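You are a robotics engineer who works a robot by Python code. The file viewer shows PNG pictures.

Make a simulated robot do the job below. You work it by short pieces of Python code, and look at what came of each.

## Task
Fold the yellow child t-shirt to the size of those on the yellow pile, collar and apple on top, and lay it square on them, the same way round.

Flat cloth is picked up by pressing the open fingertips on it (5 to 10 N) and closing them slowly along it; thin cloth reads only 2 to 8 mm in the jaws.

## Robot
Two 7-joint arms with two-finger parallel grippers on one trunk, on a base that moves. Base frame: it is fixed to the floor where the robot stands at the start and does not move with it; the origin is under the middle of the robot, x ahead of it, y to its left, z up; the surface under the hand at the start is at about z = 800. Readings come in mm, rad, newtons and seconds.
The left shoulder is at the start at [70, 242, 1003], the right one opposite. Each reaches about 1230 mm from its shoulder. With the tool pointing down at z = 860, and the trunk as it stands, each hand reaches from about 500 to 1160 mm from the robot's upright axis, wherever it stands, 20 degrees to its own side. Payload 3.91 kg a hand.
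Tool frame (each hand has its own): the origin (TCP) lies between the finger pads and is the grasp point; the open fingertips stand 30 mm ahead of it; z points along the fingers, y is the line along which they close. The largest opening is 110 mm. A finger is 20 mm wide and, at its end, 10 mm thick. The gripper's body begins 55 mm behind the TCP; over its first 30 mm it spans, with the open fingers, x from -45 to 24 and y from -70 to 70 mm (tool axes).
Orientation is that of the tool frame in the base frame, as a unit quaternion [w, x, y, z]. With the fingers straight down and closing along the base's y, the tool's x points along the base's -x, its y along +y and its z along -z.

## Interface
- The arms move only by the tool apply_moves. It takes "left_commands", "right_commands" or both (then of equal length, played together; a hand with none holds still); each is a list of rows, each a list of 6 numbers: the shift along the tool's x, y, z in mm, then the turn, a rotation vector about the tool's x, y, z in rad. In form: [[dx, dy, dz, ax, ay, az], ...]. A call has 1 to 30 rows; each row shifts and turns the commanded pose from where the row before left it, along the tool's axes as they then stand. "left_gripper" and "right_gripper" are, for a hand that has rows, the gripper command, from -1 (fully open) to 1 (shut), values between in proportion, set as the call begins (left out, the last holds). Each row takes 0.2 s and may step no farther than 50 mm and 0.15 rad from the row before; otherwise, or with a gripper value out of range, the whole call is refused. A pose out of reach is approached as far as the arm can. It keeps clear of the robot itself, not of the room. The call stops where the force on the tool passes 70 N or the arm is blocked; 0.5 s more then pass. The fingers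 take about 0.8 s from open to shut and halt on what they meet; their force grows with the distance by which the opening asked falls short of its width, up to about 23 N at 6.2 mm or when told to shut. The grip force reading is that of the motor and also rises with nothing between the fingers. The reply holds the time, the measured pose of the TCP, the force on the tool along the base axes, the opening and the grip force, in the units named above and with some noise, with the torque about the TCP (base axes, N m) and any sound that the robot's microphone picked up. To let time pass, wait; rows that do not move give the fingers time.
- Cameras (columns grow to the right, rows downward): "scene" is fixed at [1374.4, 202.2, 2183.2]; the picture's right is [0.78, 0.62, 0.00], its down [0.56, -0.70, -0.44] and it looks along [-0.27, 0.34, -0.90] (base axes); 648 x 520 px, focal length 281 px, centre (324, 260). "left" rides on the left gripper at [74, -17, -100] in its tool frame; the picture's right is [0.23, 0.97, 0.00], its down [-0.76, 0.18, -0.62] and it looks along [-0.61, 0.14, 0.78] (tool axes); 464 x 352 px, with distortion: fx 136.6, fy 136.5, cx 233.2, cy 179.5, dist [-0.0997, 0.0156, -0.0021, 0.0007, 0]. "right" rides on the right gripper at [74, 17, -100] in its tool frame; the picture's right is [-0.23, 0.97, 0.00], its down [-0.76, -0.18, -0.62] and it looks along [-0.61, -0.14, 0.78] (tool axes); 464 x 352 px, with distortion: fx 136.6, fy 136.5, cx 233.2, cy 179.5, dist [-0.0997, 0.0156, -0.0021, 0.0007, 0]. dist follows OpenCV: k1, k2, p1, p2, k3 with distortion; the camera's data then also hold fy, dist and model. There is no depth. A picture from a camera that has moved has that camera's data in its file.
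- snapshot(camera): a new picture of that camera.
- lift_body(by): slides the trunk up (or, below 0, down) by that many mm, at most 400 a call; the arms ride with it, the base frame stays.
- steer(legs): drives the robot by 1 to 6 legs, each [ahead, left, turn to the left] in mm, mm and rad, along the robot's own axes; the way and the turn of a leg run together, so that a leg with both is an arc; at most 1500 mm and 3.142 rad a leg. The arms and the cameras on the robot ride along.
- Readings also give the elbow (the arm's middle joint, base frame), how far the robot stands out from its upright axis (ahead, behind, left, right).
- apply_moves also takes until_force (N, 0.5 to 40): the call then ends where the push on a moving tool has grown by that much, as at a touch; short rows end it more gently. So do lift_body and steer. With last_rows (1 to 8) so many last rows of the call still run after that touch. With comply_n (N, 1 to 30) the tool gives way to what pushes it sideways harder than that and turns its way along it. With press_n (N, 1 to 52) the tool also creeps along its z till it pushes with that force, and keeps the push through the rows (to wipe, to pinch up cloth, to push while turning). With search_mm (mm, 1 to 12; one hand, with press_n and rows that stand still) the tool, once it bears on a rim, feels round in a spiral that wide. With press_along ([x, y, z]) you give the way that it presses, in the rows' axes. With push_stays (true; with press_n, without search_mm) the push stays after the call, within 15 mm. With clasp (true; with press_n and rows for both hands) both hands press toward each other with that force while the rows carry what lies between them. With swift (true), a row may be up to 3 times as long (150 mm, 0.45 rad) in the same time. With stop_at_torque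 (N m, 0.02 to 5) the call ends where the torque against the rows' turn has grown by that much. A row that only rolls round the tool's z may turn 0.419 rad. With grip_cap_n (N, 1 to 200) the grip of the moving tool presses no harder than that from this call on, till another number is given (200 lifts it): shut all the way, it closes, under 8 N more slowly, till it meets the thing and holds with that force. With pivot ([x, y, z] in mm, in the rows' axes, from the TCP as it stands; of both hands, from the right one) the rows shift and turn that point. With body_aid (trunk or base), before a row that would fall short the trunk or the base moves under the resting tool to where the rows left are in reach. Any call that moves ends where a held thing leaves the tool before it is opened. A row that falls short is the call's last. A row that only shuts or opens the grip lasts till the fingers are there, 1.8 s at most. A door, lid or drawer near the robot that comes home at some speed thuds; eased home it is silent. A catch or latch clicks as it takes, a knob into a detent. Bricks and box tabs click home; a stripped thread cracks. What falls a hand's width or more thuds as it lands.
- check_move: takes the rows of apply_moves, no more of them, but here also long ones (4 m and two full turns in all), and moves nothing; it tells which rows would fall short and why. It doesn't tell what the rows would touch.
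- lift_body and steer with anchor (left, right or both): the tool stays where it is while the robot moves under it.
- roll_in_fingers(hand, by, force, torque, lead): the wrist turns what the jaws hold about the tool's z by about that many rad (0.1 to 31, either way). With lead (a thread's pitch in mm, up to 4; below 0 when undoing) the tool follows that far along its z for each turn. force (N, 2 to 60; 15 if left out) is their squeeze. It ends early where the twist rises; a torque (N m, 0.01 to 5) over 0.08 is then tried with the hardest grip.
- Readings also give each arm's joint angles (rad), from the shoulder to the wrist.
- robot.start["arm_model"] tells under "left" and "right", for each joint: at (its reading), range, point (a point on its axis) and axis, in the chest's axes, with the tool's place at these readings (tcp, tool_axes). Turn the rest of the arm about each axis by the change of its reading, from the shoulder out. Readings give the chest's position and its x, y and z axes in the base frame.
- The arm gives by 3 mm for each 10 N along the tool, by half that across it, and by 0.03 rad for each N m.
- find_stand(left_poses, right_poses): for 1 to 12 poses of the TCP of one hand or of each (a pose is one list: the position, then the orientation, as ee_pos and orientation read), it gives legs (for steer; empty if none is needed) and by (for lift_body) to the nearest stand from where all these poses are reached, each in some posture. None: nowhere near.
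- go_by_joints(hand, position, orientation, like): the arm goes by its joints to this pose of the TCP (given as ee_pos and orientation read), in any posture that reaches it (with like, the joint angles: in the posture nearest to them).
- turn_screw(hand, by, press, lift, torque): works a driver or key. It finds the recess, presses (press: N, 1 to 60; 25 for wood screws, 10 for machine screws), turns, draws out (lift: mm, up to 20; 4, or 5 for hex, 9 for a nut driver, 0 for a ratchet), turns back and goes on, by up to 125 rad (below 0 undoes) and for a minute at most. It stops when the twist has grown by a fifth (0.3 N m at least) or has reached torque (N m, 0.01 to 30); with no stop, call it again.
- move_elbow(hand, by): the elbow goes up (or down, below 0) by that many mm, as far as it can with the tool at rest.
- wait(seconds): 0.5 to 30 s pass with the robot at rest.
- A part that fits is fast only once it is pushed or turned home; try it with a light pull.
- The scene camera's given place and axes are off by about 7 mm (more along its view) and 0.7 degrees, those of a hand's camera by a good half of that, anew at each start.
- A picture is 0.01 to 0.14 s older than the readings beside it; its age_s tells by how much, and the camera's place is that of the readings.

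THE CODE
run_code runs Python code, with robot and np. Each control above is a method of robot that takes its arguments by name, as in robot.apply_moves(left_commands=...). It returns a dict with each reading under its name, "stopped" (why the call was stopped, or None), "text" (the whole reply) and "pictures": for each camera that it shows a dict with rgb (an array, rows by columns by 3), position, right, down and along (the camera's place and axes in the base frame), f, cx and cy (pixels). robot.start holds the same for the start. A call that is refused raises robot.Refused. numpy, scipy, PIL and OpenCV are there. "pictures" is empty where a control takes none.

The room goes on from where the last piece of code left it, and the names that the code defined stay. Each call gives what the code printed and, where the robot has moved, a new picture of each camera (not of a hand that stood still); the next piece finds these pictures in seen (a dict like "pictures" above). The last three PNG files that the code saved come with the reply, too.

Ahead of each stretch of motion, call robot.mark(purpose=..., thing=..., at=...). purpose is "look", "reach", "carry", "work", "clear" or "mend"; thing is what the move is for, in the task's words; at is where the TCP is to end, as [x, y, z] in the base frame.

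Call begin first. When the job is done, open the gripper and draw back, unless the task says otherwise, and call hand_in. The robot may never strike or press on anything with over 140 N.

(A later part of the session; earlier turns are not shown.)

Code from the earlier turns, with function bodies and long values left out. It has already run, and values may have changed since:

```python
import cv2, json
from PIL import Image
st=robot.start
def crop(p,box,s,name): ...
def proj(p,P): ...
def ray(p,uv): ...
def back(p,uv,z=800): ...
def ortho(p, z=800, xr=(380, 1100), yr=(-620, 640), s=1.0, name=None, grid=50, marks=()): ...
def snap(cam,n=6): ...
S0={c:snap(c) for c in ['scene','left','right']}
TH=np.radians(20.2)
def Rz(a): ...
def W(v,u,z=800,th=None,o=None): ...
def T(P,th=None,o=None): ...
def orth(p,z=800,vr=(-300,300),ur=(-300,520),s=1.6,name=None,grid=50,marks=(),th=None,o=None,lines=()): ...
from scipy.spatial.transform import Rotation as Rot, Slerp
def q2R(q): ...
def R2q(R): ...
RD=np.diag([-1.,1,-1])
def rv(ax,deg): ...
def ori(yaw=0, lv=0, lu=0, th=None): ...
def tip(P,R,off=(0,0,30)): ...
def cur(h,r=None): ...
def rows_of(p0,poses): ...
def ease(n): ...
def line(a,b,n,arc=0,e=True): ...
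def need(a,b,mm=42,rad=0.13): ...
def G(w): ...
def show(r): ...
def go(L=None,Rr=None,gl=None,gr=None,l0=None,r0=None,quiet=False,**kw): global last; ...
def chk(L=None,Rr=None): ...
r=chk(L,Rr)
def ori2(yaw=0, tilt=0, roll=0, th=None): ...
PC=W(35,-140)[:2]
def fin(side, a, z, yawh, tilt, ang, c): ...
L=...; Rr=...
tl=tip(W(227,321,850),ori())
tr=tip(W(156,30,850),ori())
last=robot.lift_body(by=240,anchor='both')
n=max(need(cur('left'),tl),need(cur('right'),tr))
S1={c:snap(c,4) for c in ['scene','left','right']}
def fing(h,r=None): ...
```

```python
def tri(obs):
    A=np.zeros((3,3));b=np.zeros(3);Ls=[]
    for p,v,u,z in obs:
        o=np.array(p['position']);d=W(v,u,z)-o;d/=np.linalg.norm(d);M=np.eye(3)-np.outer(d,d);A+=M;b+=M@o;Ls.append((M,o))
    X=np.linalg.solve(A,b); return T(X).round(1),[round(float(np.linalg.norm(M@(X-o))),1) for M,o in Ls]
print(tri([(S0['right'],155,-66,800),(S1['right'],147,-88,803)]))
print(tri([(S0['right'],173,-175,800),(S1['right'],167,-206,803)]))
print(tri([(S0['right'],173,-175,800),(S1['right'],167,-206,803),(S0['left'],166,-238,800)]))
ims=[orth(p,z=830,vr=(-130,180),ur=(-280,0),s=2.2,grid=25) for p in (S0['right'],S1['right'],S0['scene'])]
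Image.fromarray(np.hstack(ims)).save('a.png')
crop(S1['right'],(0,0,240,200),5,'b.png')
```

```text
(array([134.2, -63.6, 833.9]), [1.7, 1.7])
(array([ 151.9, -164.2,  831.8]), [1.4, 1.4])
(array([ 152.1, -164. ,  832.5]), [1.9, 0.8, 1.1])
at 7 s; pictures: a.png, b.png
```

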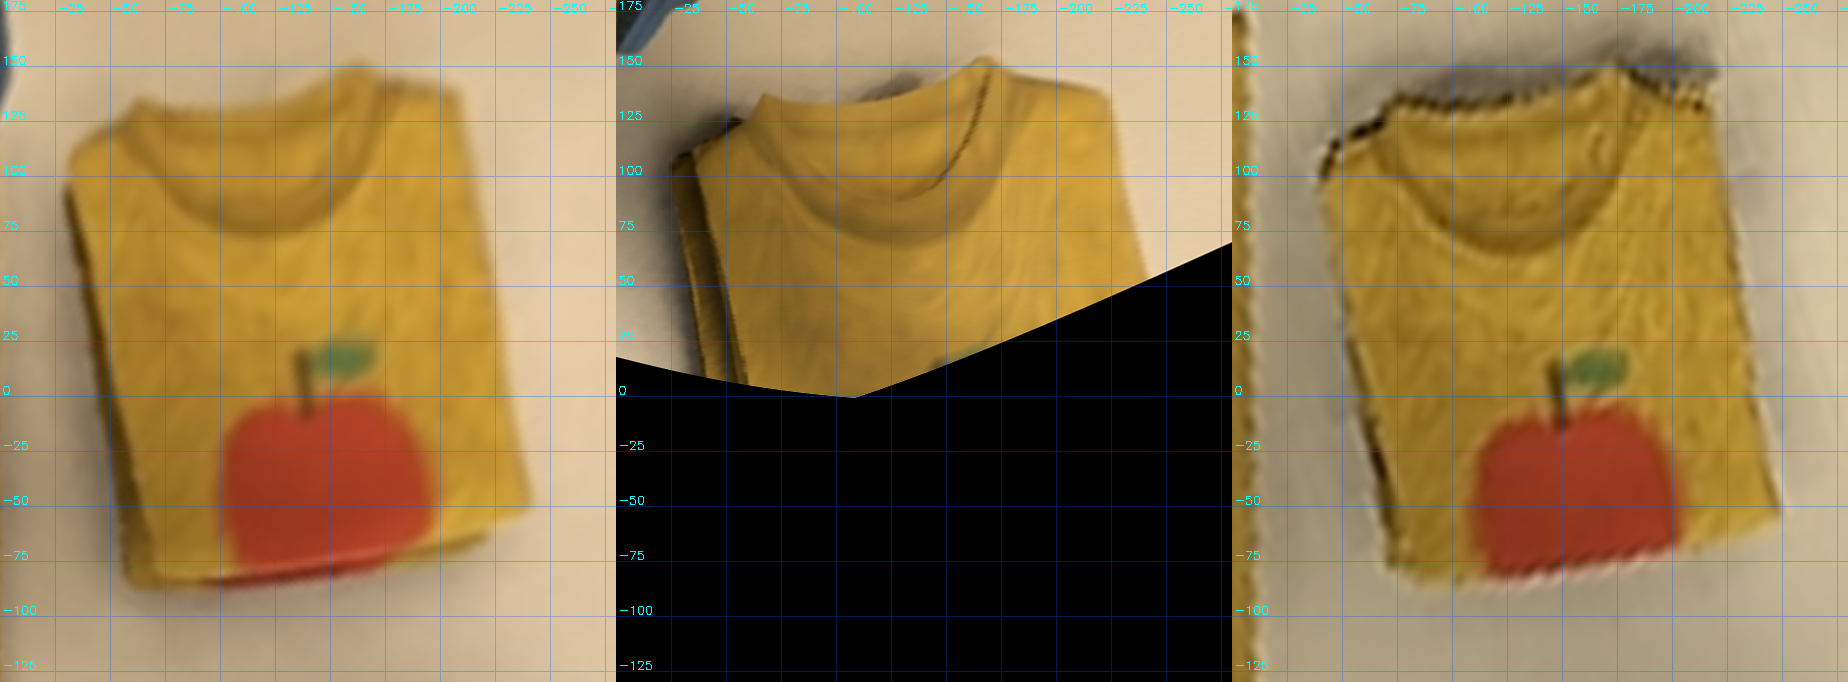

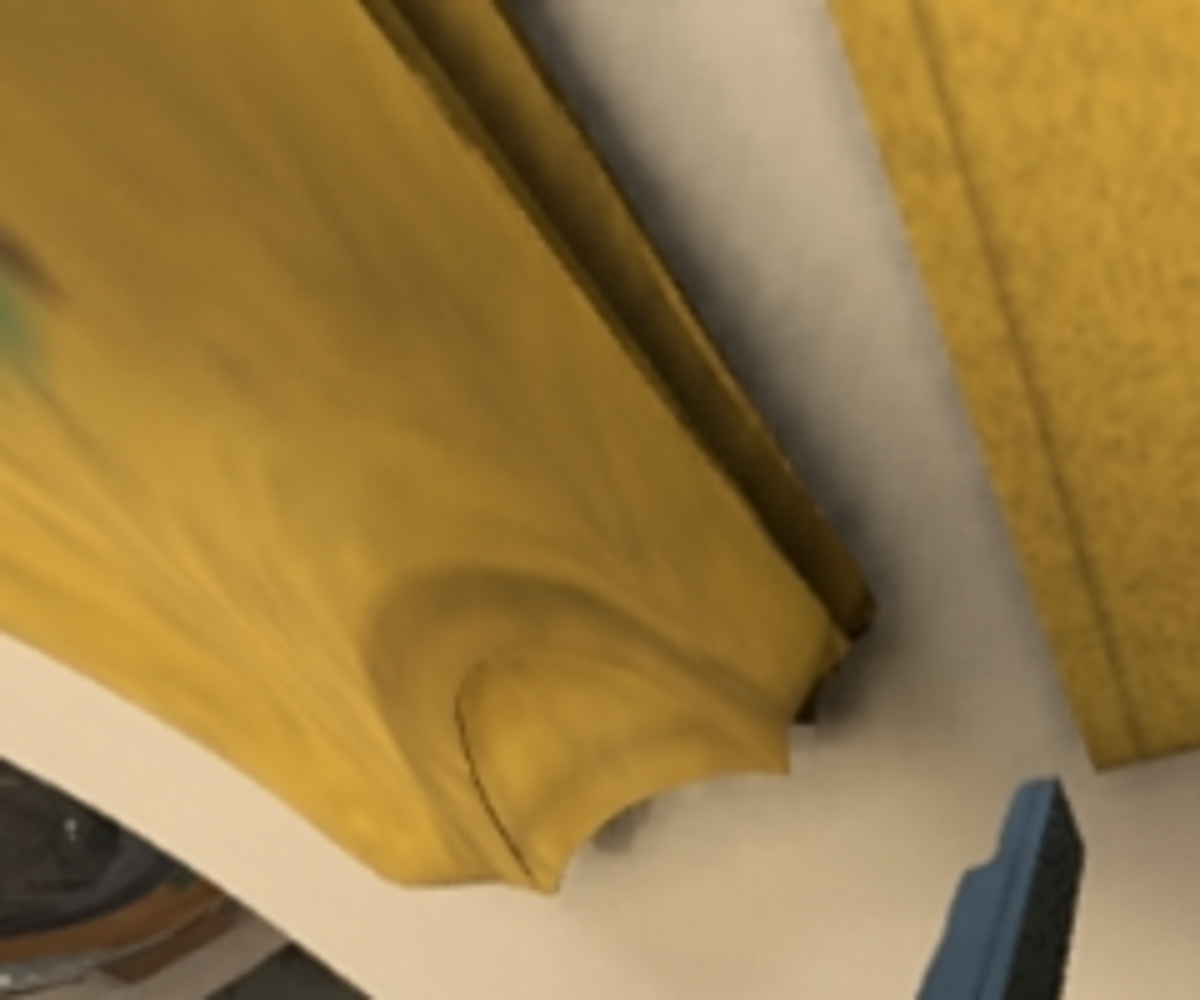

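```python
tl=tip(W(227,322,809),ori()); tr=tip(W(158,35,809),ori())
robot.mark(purpose='reach',thing='yellow t-shirt, far sleeve and far hem corner',at=[float(a) for a in tl[0]])
go(line(cur('left'),tl,4),line(cur('right'),tr,4))
Z=[[0,0,0,0,0,0]]
last=robot.apply_moves(left_commands=Z*4,right_commands=Z*4,press_n=7); show(last); print(last['text'])
```

```text
t 8.6 stopped None
left tip(v,u,z) [226.3 322.5 808.6] F [0.4, -0.1, 0.0] open 40.4 grip 0.0 q [1.67, 0.843, -2.128, 1.442, 1.703, -1.096, 0.904]
right tip(v,u,z) [158.   35.  809.2] F [-0.5, -0.4, -0.1] open 40.0 grip 0.0 q [1.482, 0.094, -1.848, 1.11, -1.531, 1.269, -2.471]
t 9.6 stopped None
left tip(v,u,z) [226.7 322.1 802.4] F [-0.4, 0.0, 6.0] open 40.4 grip 0.1 q [1.656, 0.838, -2.124, 1.429, 1.702, -1.089, 0.899]
right tip(v,u,z) [157.3  34.8 802.7] F [1.1, -0.2, 5.1] open 40.0 grip 0.7 q [1.473, 0.091, -1.852, 1.1, -1.536, 1.262, -2.475]
clock: 9.6
left_ee_pos: [867.5, 426.6, 832.4]
left_orientation: [0.0, -0.175, 0.984, -0.001]
left_contact_force: [-0.4, 0.0, 6.0]
left_mean force: [-0.24, -0.04, 2.11]
left_wrist_torque: [-0.02, 0.01, 0.0]
left_opening: 40.4
left_grip_force: 0.1
left_joint angles: [1.656, 0.838, -2.124, 1.429, 1.702, -1.089, 0.899]
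left_elbow: [456.0, 623.0, 1257.0]
right_ee_pos: [901.6, 133.1, 832.7]
right_orientation: [0.0, -0.175, 0.984, -0.002]
right_contact_force: [1.1, -0.2, 5.1]
right_mean force: [-0.11, -0.45, 1.71]
right_wrist_torque: [0.02, -0.07, 0.02]
right_opening: 40.0
right_grip_force: 0.7
right_joint angles: [1.473, 0.091, -1.852, 1.1, -1.536, 1.262, -2.475]
right_elbow: [608.0, -256.0, 1180.0]
left joints allow a turn about the tool's z of: [3.84, -2.094]
right joints allow a turn about the tool's z of: [5.411, -0.349]
trunk travel left (down, up): [-688.0, 252.0]
robot x, y, heading: [-0.6, -5.1, -0.001]
stands out: [960.0, 270.0, 720.0, 350.0]
chest position: [12.5, 4.1, 1242.4]
chest axes: [[0.9999, -0.0001, -0.0101], [0.0, 1.0, -0.0033], [0.0101, 0.0033, 0.9999]]
at 10 s; pictures: scene, right, left
```

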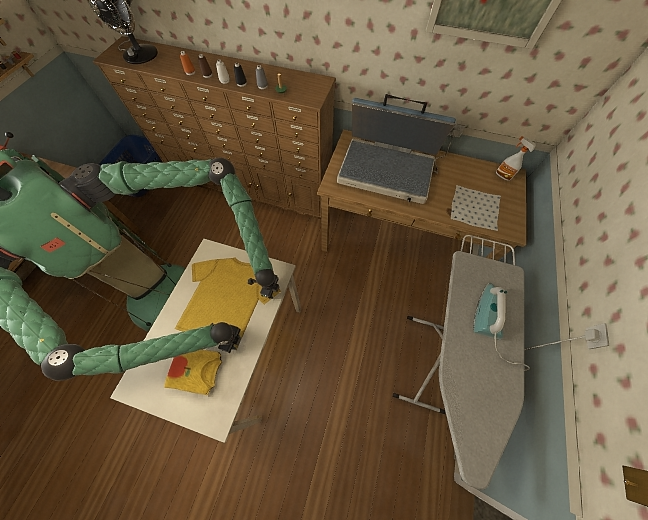

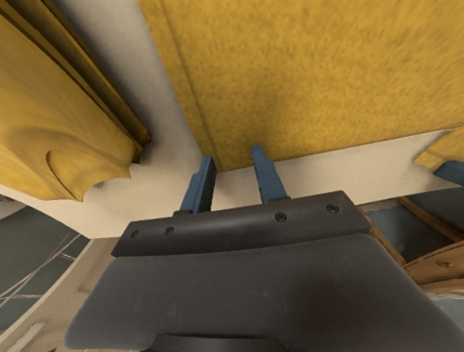

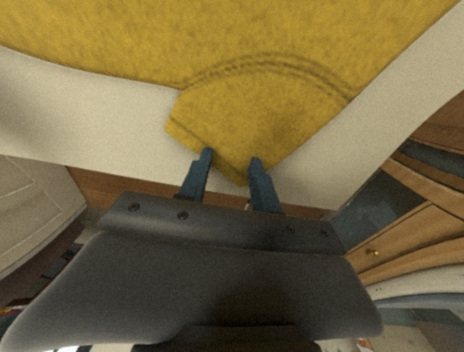

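```python
robot.mark(purpose='work',thing='pinch up the far side of the yellow t-shirt',at=last['left_ee_pos'])
def pinch(ws,w0,kl,kr,f=7,hands=('left','right')):
    global last
    for w in ws:
        d=(w0-max(w,4))/2; n=2 if w>0 else 4; a={}
        for h,k in (('left',kl),('right',kr)):
            if h in hands:
                a[h+'_commands']=[[0,k*d/2,0,0,0,0]]*2+Z*(n-2); a[h+'_gripper']=G(w)
        last=robot.apply_moves(**a,press_n=f); w0=w
        print(w,[(last[h+'_opening'],last[h+'_grip_force'],last[h+'_contact_force'],last[h+'_ee_pos'][2]) for h in hands],last['clock'],last['stopped'])
pinch([31,22,13,0],40,-0.4,0.9)
show(last)
def two(box=(120,60,360,240),s=3,name='a.png'):
    ims=[cv2.resize(snap(c,3)['rgb'][box[1]:box[3],box[0]:box[2]],None,fx=s,fy=s,interpolation=cv2.INTER_CUBIC) for c in ('left','right')]
    Image.fromarray(np.hstack(ims)).save(name)
two()
```

```text
31 [(30.3, 0.0, [-0.4, 0.8, 7.5], 832.3), (30.1, 0.2, [0.5, -2.2, 6.3], 832.6)] 10.6 None
22 [(20.3, 0.1, [-0.8, 1.0, 7.2], 832.3), (20.3, 0.6, [0.6, -1.7, 8.9], 832.5)] 11.6 None
13 [(13.2, 0.1, [-0.8, 0.3, 7.1], 832.3), (11.4, 2.0, [0.1, -1.0, 7.1], 832.7)] 12.9 None
0 [(4.6, 5.6, [-0.2, 1.1, 7.8], 832.3), (3.8, 23.6, [0.9, -0.7, 5.7], 832.7)] 13.9 None
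t 13.9 stopped None
left tip(v,u,z) [227.2 315.3 802.3] F [-0.2, 1.1, 7.8] open 4.6 grip 5.6 q [1.653, 0.829, -2.117, 1.426, 1.7, -1.091, 0.909]
right tip(v,u,z) [157.7  50.7 802.7] F [0.9, -0.7, 5.7] open 3.8 grip 23.6 q [1.471, 0.068, -1.852, 1.089, -1.538, 1.269, -2.47]
at 14 s; pictures: scene, right, left, a.png
```

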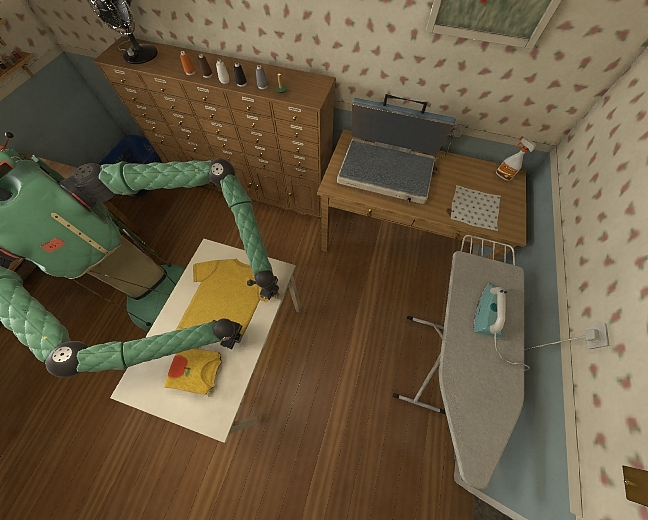

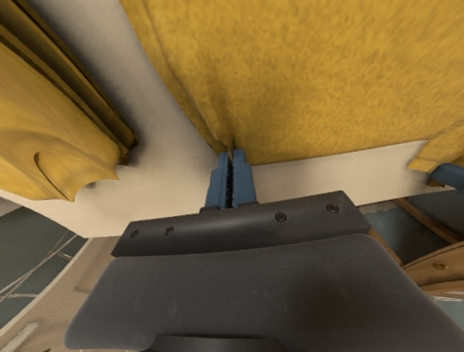

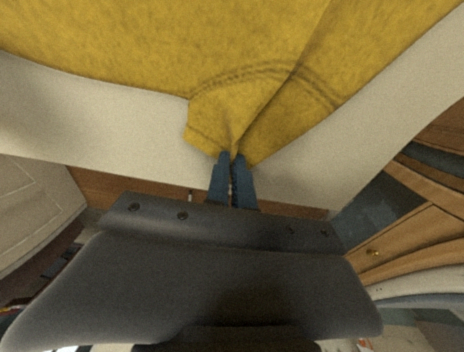

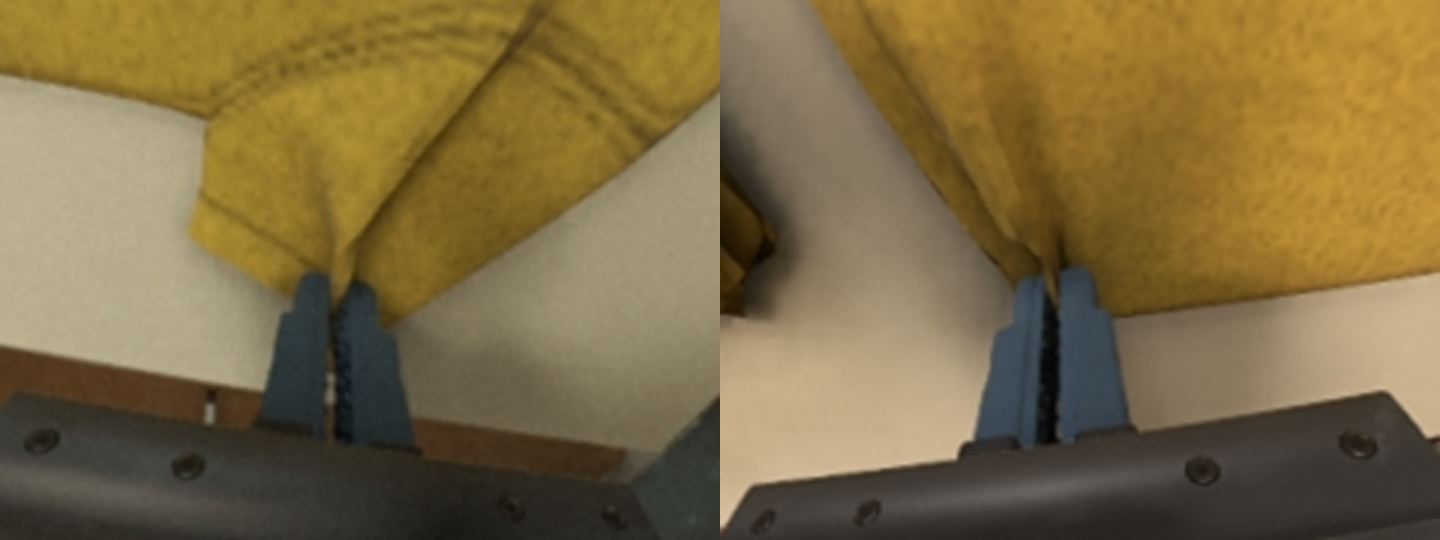

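```python
def arcp(phi,vf,Lr,u,sgn,hk=0.85,lean=40,zend=813,z0=803):
    # sgn=+1: flap starts on +v side. point = fingertip corner facing the fold line
    s=phi/np.pi
    v=vf+sgn*Lr*np.cos(phi); z=z0+(zend-z0)*s+hk*Lr*np.sin(phi)*(1-0.15*s)
    R=ori(lv=-sgn*lean*(s*s*(3-2*s)))
    return tip(W(v,u,z),R,(10*sgn,0,30))
ph=np.pi/2*ease(8)
L=[arcp(p,90,127,315-3*p/(np.pi/2),1) for p in ph]; Rr=[arcp(p,90,58,51,1) for p in ph]
robot.mark(purpose='work',thing='fold the far side of the yellow t-shirt in',at=[float(a) for a in arcp(np.pi,90,127,312,1)[0]])
go(L,Rr)
def sc(name='b.png',box=(140,235,310,405),s=6): crop(snap('scene',4),box,s,name)
sc()
```

```text
t 16.0 stopped None
left tip(v,u,z) [ 98.3 312.2 908.4] F [0.4, 0.0, 0.0] open 4.5 grip 4.8 q [1.82, 1.056, -2.119, 2.016, 1.161, -1.143, 1.428]
right tip(v,u,z) [ 99.5  51.3 854.5] F [-0.2, -0.2, -0.2] open 3.8 grip 23.0 q [1.576, 0.258, -1.906, 1.566, -1.895, 1.047, -2.047]
at 16 s; pictures: scene, right, left, b.png
```

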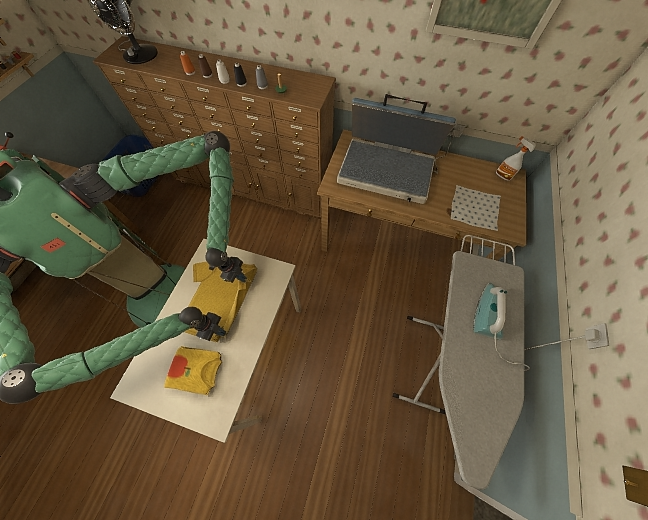

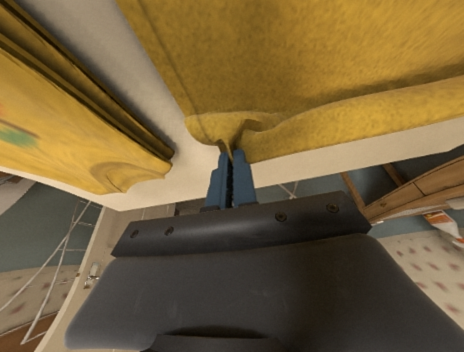

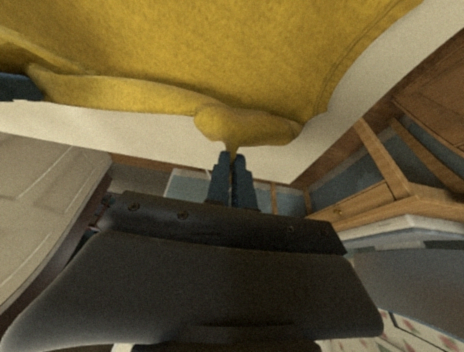

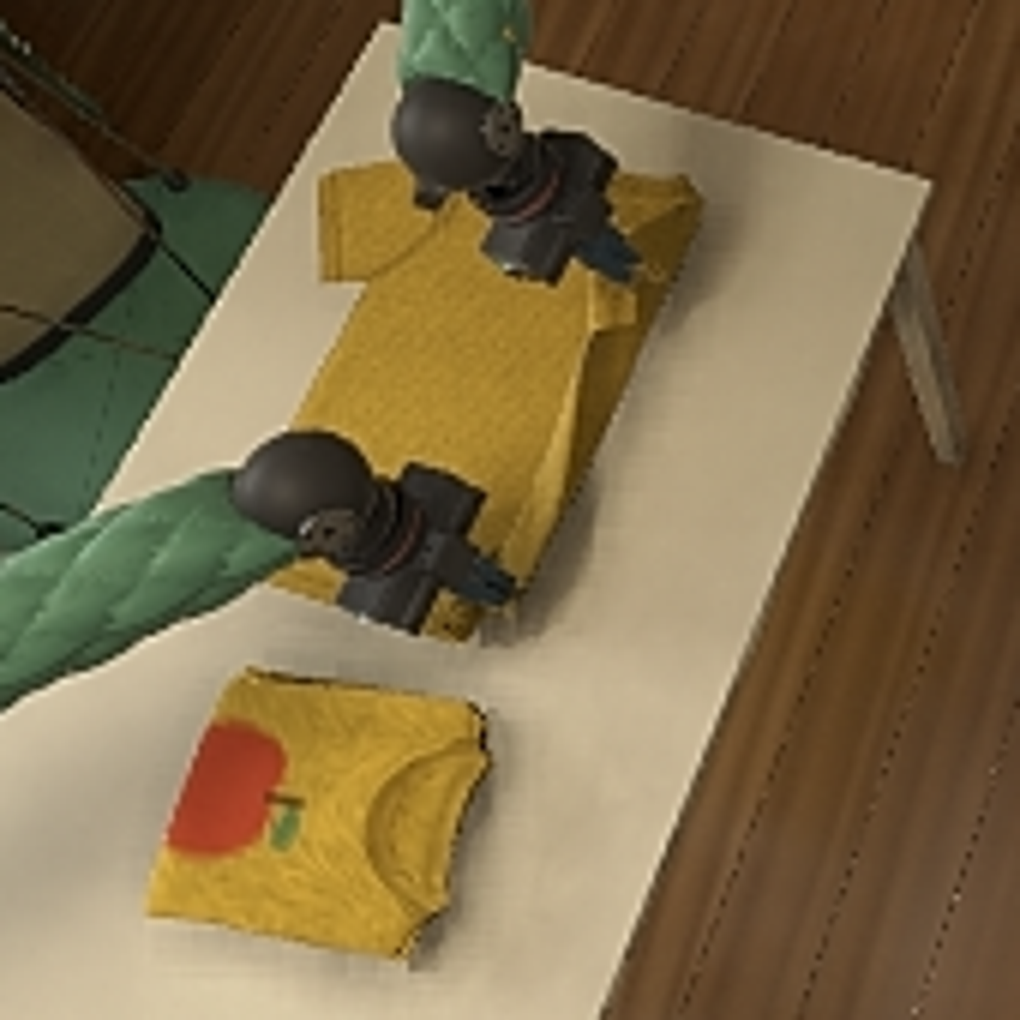

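```python
def arcp2(phi,vf,Lr,u,sgn,lean,hk=0.85,zend=813,z0=803):
    s=phi/np.pi
    v=vf+sgn*Lr*np.cos(phi); z=z0+(zend-z0)*s+hk*Lr*np.sin(phi)*(1-0.15*s)
    return tip(W(v,u,z),ori(lv=-sgn*lean),(10*sgn,0,30))
e=ease(9)
L=[arcp2(np.pi/2*(1+s),90,127,312,1,20+30*min(1,s*1.2),zend=816) for s in e]; Rr=[arcp2(np.pi/2*(1+s),90,57,50,1,20+30*min(1,s*1.2),zend=815) for s in e]
chk(L,Rr)
go(L,Rr,gl=0,gr=0)
p=snap('scene',4); crop(p,(140,235,310,405),6,'b.png')
orth(p,z=805,vr=(-280,200),ur=(-60,480),s=2,name='a.png')
two((60,0,400,240),2,'c.png')
```

```text
every row is in reach
t 19.2 stopped None
left tip(v,u,z) [-30.8 312.1 824.3] F [-0.1, -0.4, 0.2] open 4.6 grip 4.9 q [1.468, 1.072, -2.145, 2.334, 0.168, -1.429, 2.004]
right tip(v,u,z) [ 38.8  49.9 822.5] F [-0.8, -0.7, 1.1] open 3.7 grip 22.6 q [1.445, 0.386, -1.969, 1.874, -2.813, 1.056, -1.475]
at 19 s; pictures: scene, right, left, b.png, a.png, c.png
```

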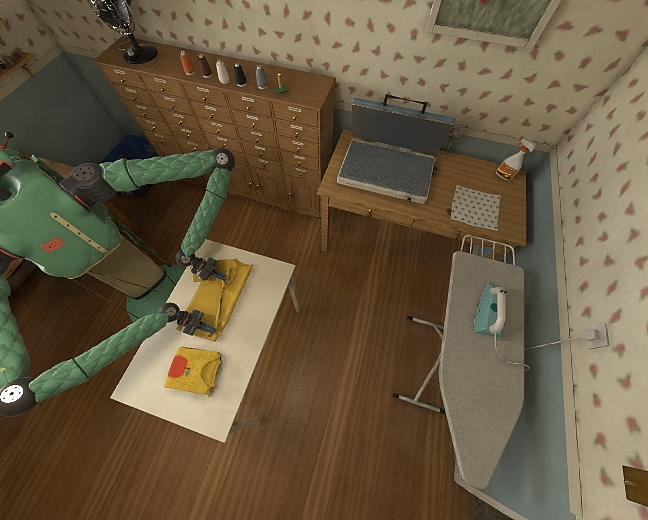

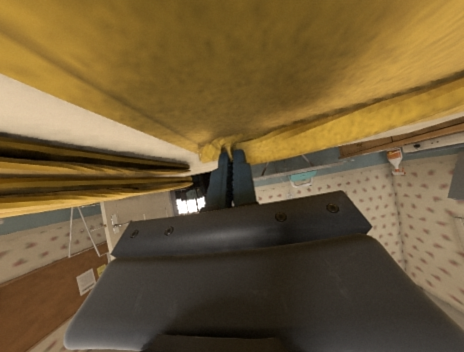

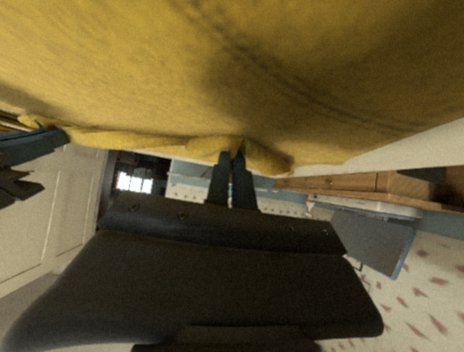

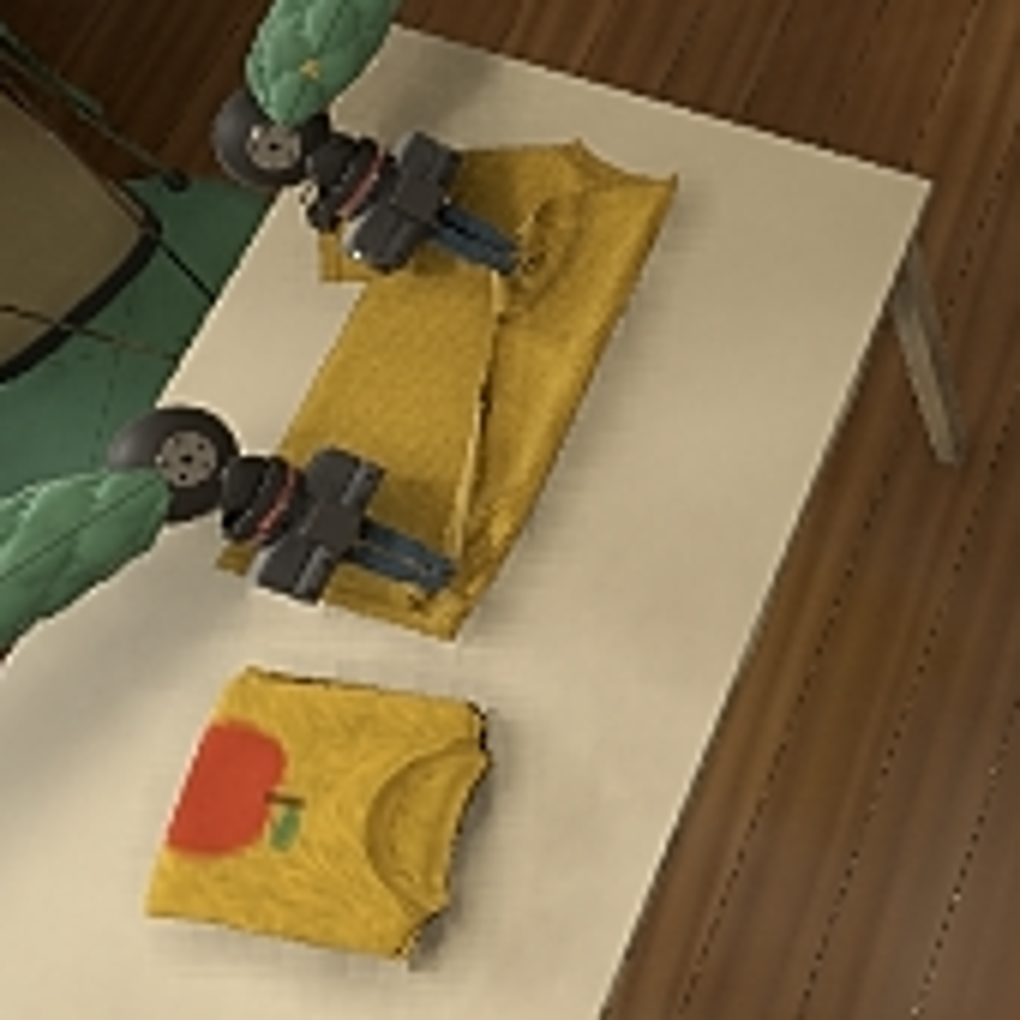

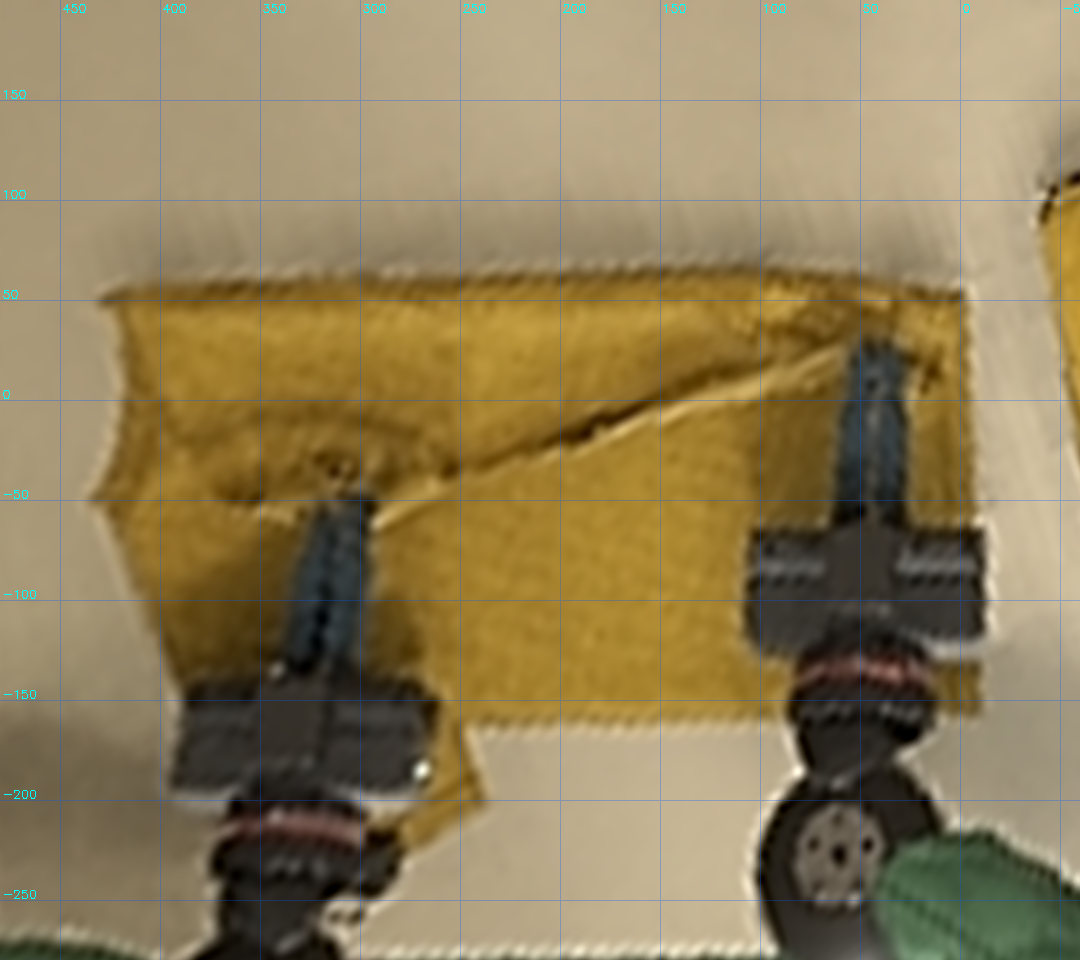

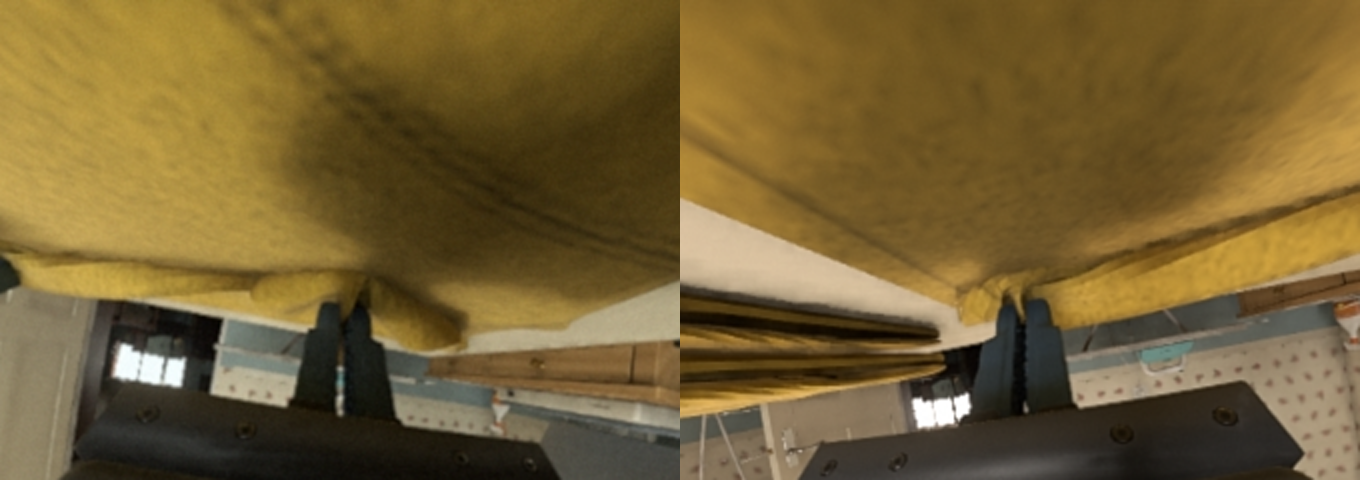

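```python
S2={c:snap(c,12) for c in ['scene','left','right']}
def at_v(p,uv,v):
    o=T(np.array(p['position'])); q=T(np.array(p['position'])+100*ray(p,uv)); d=q-o; return (o+d*(v-o[0])/d[0]).round(0)
print(T(S2['right']['position']),T(S2['left']['position']))
for uv in [(260,162),(300,153),(350,141),(400,130),(460,118)]: print('R',uv,[at_v(S2['right'],uv,v) for v in (0,25,55)])
for uv in [(100,146),(150,150),(185,152),(270,174),(300,167),(340,163)]: print('L',uv,[at_v(S2['left'],uv,v) for v in (-40,0,55)])
crop(S2['scene'],(170,248,270,358),11,'a.png')
crop(S2['right'],(150,80,464,200),5,'b.png');crop(S2['left'],(0,90,400,200),4,'c.png')
```

```text
[-108.7438017    67.60736344  849.5       ] [-177.57892407  295.81219671  852.3       ]
R (260, 162) [array([  0.,  75., 836.]), array([ 25.,  77., 833.]), array([ 55.,  79., 830.])]
R (300, 153) [array([  0., 107., 835.]), array([ 25., 116., 832.]), array([ 55., 127., 828.])]
R (350, 141) [array([  0., 147., 833.]), array([ 25., 165., 829.]), array([ 55., 187., 825.])]
R (400, 130) [array([  0., 187., 832.]), array([ 25., 215., 828.]), array([ 55., 248., 823.])]
R (460, 118) [array([  0., 225., 832.]), array([ 25., 261., 828.]), array([ 55., 305., 824.])]
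L (100, 146) [array([-40., 179., 838.]), array([  0., 145., 834.]), array([ 55.,  98., 829.])]
L (150, 150) [array([-40., 229., 833.]), array([  0., 210., 828.]), array([ 55., 183., 820.])]
L (185, 152) [array([-40., 263., 829.]), array([  0., 253., 822.]), array([ 55., 240., 812.])]
L (270, 174) [array([-40., 353., 834.]), array([  0., 370., 829.]), array([ 55., 392., 821.])]
L (300, 167) [array([-40., 387., 819.]), array([  0., 414., 810.]), array([ 55., 450., 797.])]
L (340, 163) [array([-40., 442., 803.]), array([  0., 485., 789.]), array([ 55., 544., 769.])]
at 19 s; pictures: a.png, b.png, c.png
```

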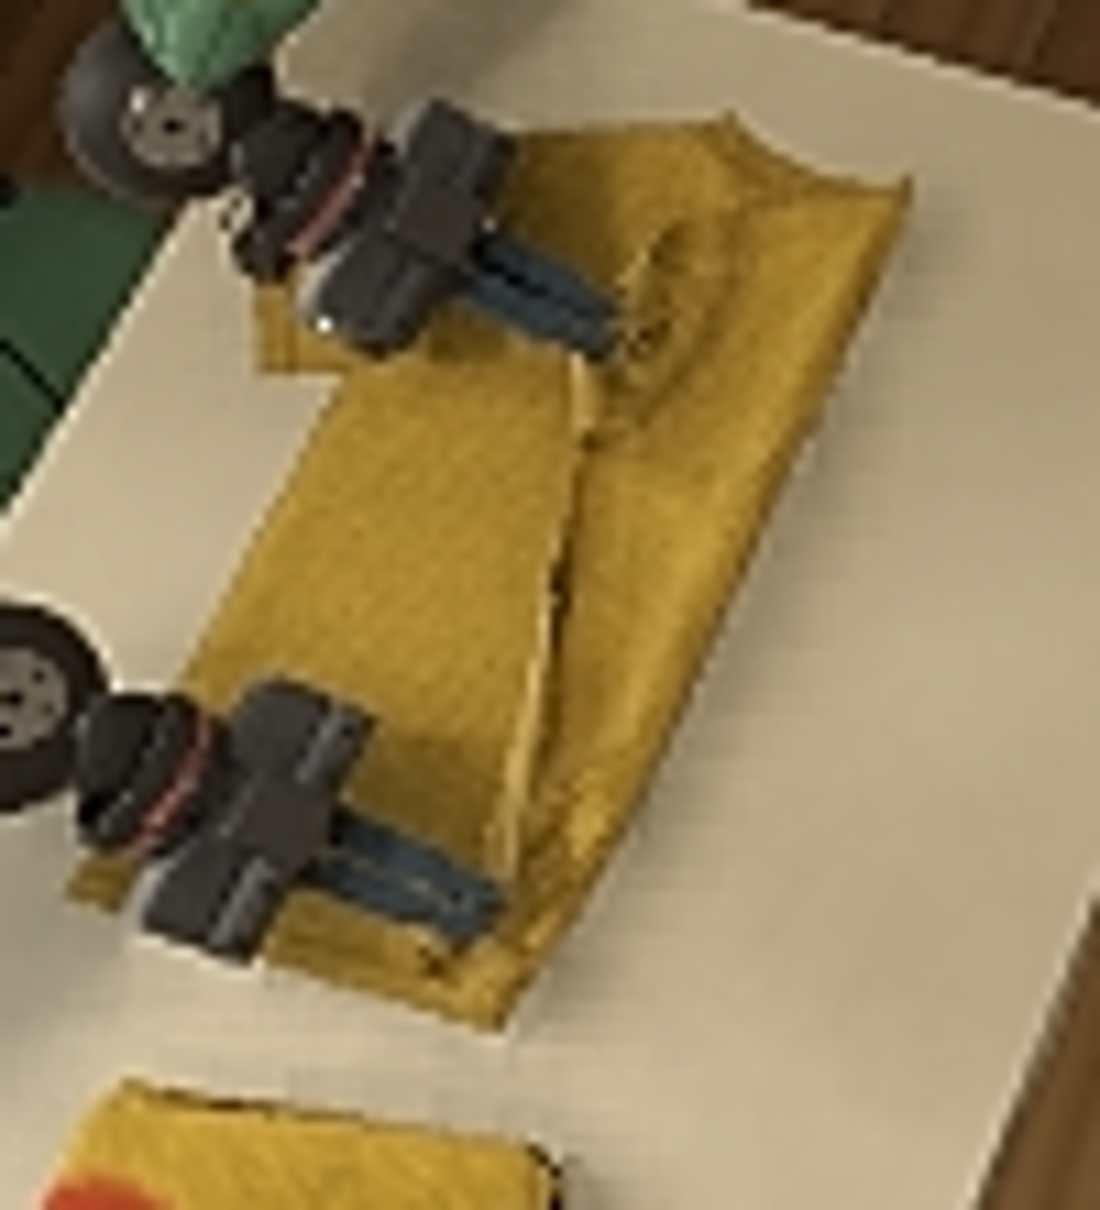

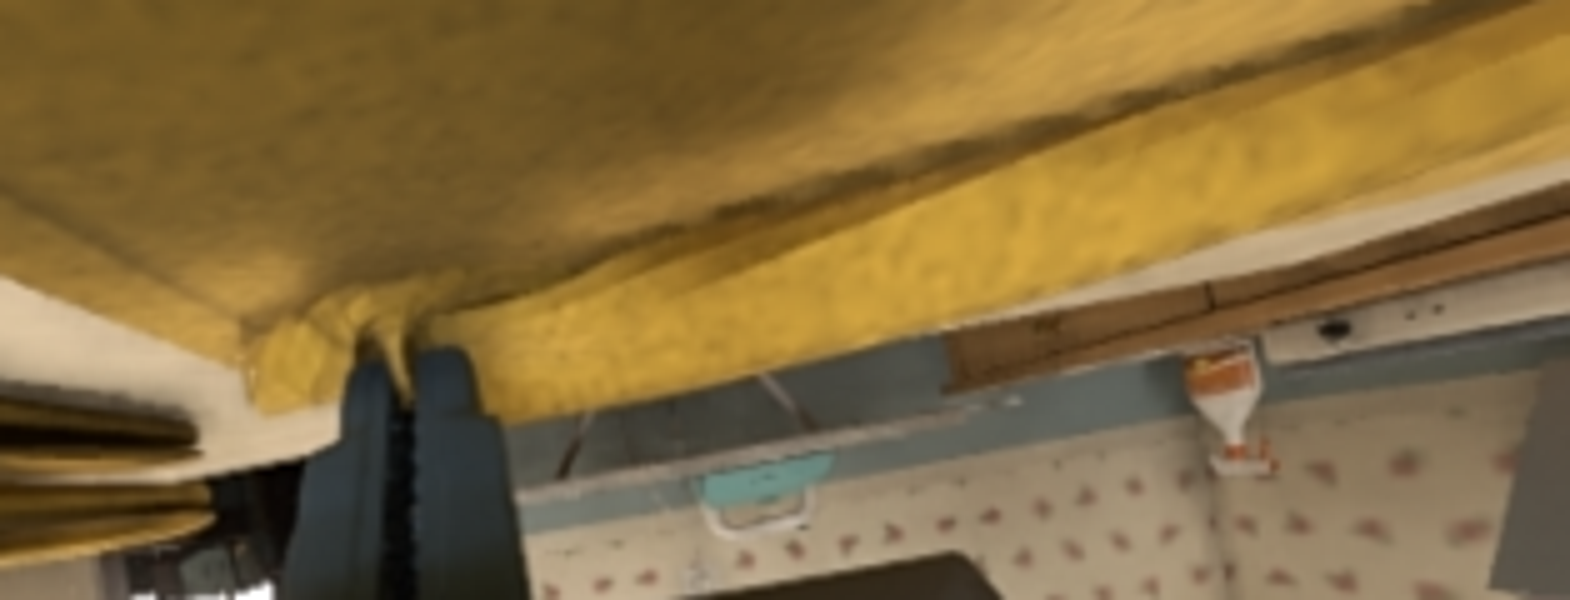

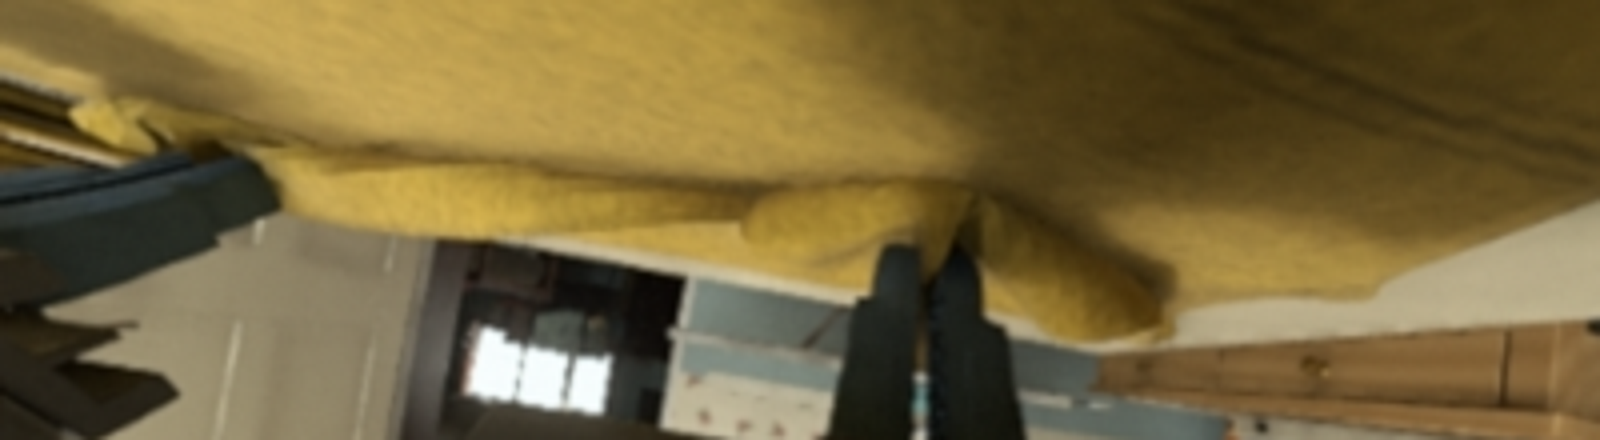

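```python
from scipy.interpolate import PchipInterpolator
def spl(pts,n,key=None,e=True):
    pts=np.array(pts,float); t=np.linspace(0,1,len(pts)) if key is None else np.array(key,float)
    return PchipInterpolator(t,pts,axis=0)(ease(n) if e else np.arange(1,n+1)/n)
def cp(v,u,h,lean,sgn): return tip(W(v,u,803+h),ori(lv=-sgn*lean),(10*sgn,0,30))
L=[cp(v,312,h,50,1) for v,h in spl([(-37,13),(15,85),(62,122),(112,114)],9)]
Rr=[cp(v,50,h,50,1) for v,h in spl([(33,12),(58,42),(85,54),(116,42)],9)]
robot.mark(purpose='mend',thing='roll the far fold of the yellow t-shirt back out to its line',at=[float(a) for a in L[-1][0]])
chk(L,Rr); go(L,Rr)
def look(z=805,vr=(-280,200),ur=(-60,480),box=(165,240,290,365)):
    p=snap('scene',8); crop(p,box,8,'b.png'); orth(p,z=z,vr=vr,ur=ur,s=2,name='a.png'); return p
p=look()
```

```text
every row is in reach
t 22.1 stopped None
left tip(v,u,z) [118.2 311.7 924.4] F [0.1, 0.1, -0.1] open 4.5 grip 5.1 q [1.665, 1.1, -2.051, 2.149, 0.44, -1.239, 1.761]
right tip(v,u,z) [123.1  49.7 852.3] F [-0.5, 0.0, 0.0] open 3.7 grip 23.2 q [1.492, 0.316, -1.937, 1.702, -2.688, 0.962, -1.562]
at 22 s; pictures: scene, right, left, b.png, a.png
```

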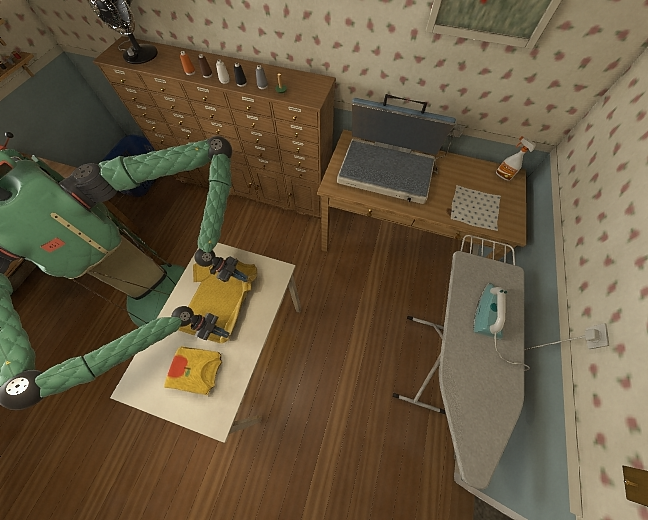

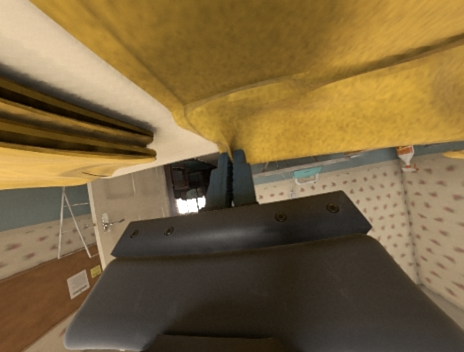

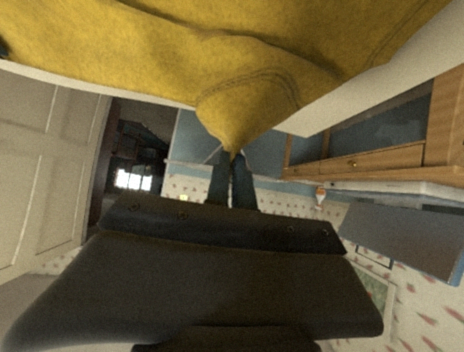

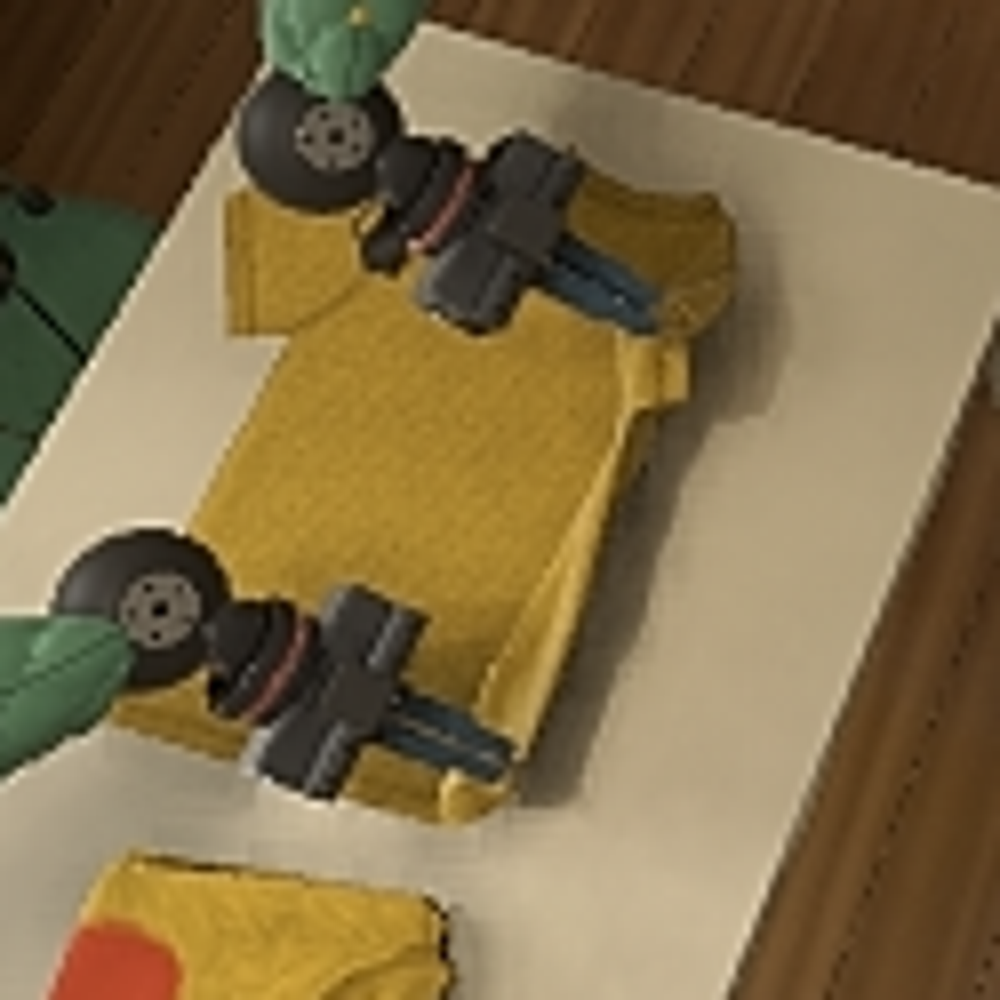

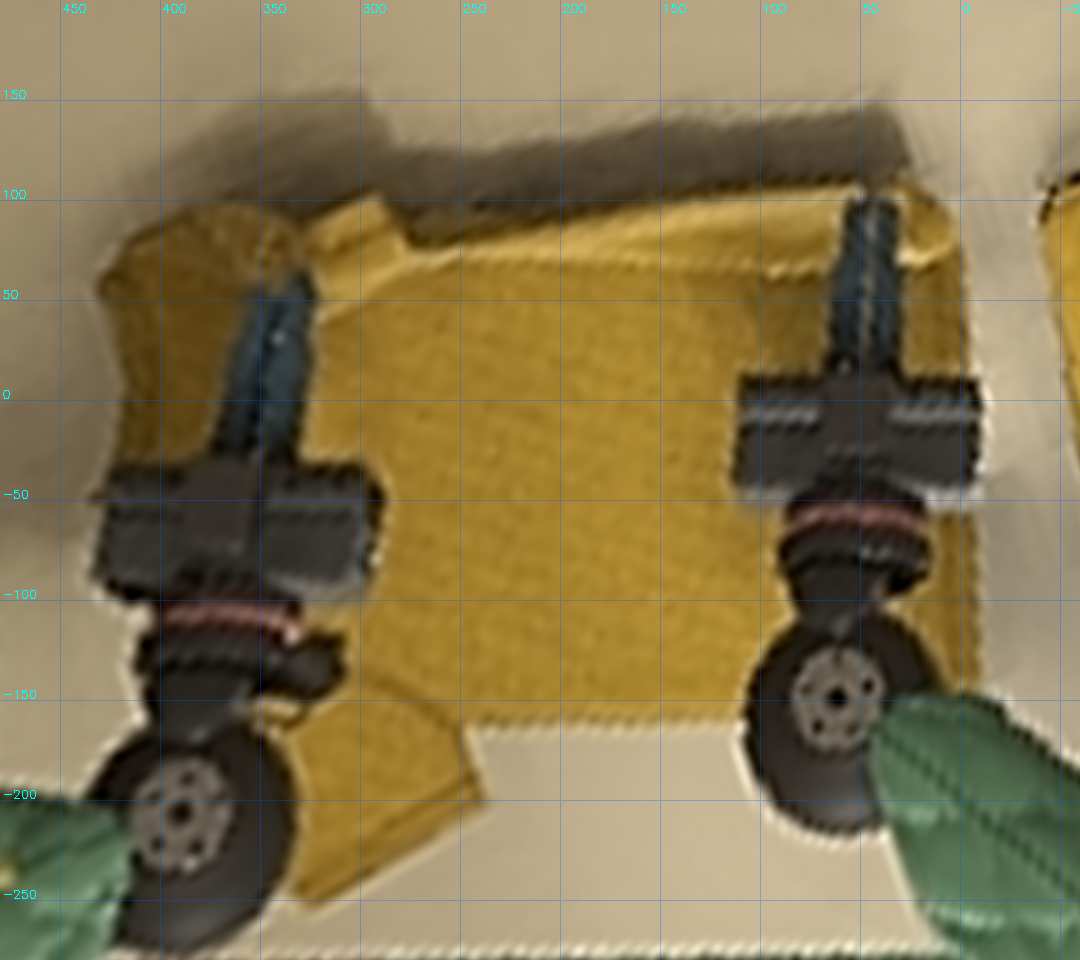

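```python
S3={c:snap(c,8) for c in ['left','right']}
crop(S3['right'],(100,0,464,200),4,'a.png');crop(S3['left'],(0,0,464,200),3,'b.png')
def at_z(p,uv,z): return T(back(p,uv,z)).round(0)
for uv in [(185,108),(250,90),(320,75),(400,55)]: print(uv,[at_z(S3['right'],uv,z) for z in (803,810,817)])
for uv in [(150,15),(220,30),(280,50),(335,75)]: print(uv,[at_z(S3['left'],uv,z) for z in (803,810,817)])
```

```text
(185, 108) [array([ 88.,  19., 803.]), array([ 78.,  23., 810.]), array([ 68.,  28., 817.])]
(250, 90) [array([ 88.,  79., 803.]), array([ 78.,  78., 810.]), array([ 68.,  78., 817.])]
(320, 75) [array([ 89., 139., 803.]), array([ 78., 133., 810.]), array([ 68., 126., 817.])]
(400, 55) [array([ 86., 201., 803.]), array([ 76., 189., 810.]), array([ 66., 177., 817.])]
(150, 15) [array([ 95., 203., 803.]), array([ 89., 207., 810.]), array([ 83., 211., 817.])]
(220, 30) [array([ 92., 273., 803.]), array([ 86., 274., 810.]), array([ 81., 275., 817.])]
(280, 50) [array([ 93., 338., 803.]), array([ 88., 336., 810.]), array([ 82., 334., 817.])]
(335, 75) [array([ 97., 413., 803.]), array([ 91., 407., 810.]), array([ 85., 402., 817.])]
at 22 s; pictures: a.png, b.png
```

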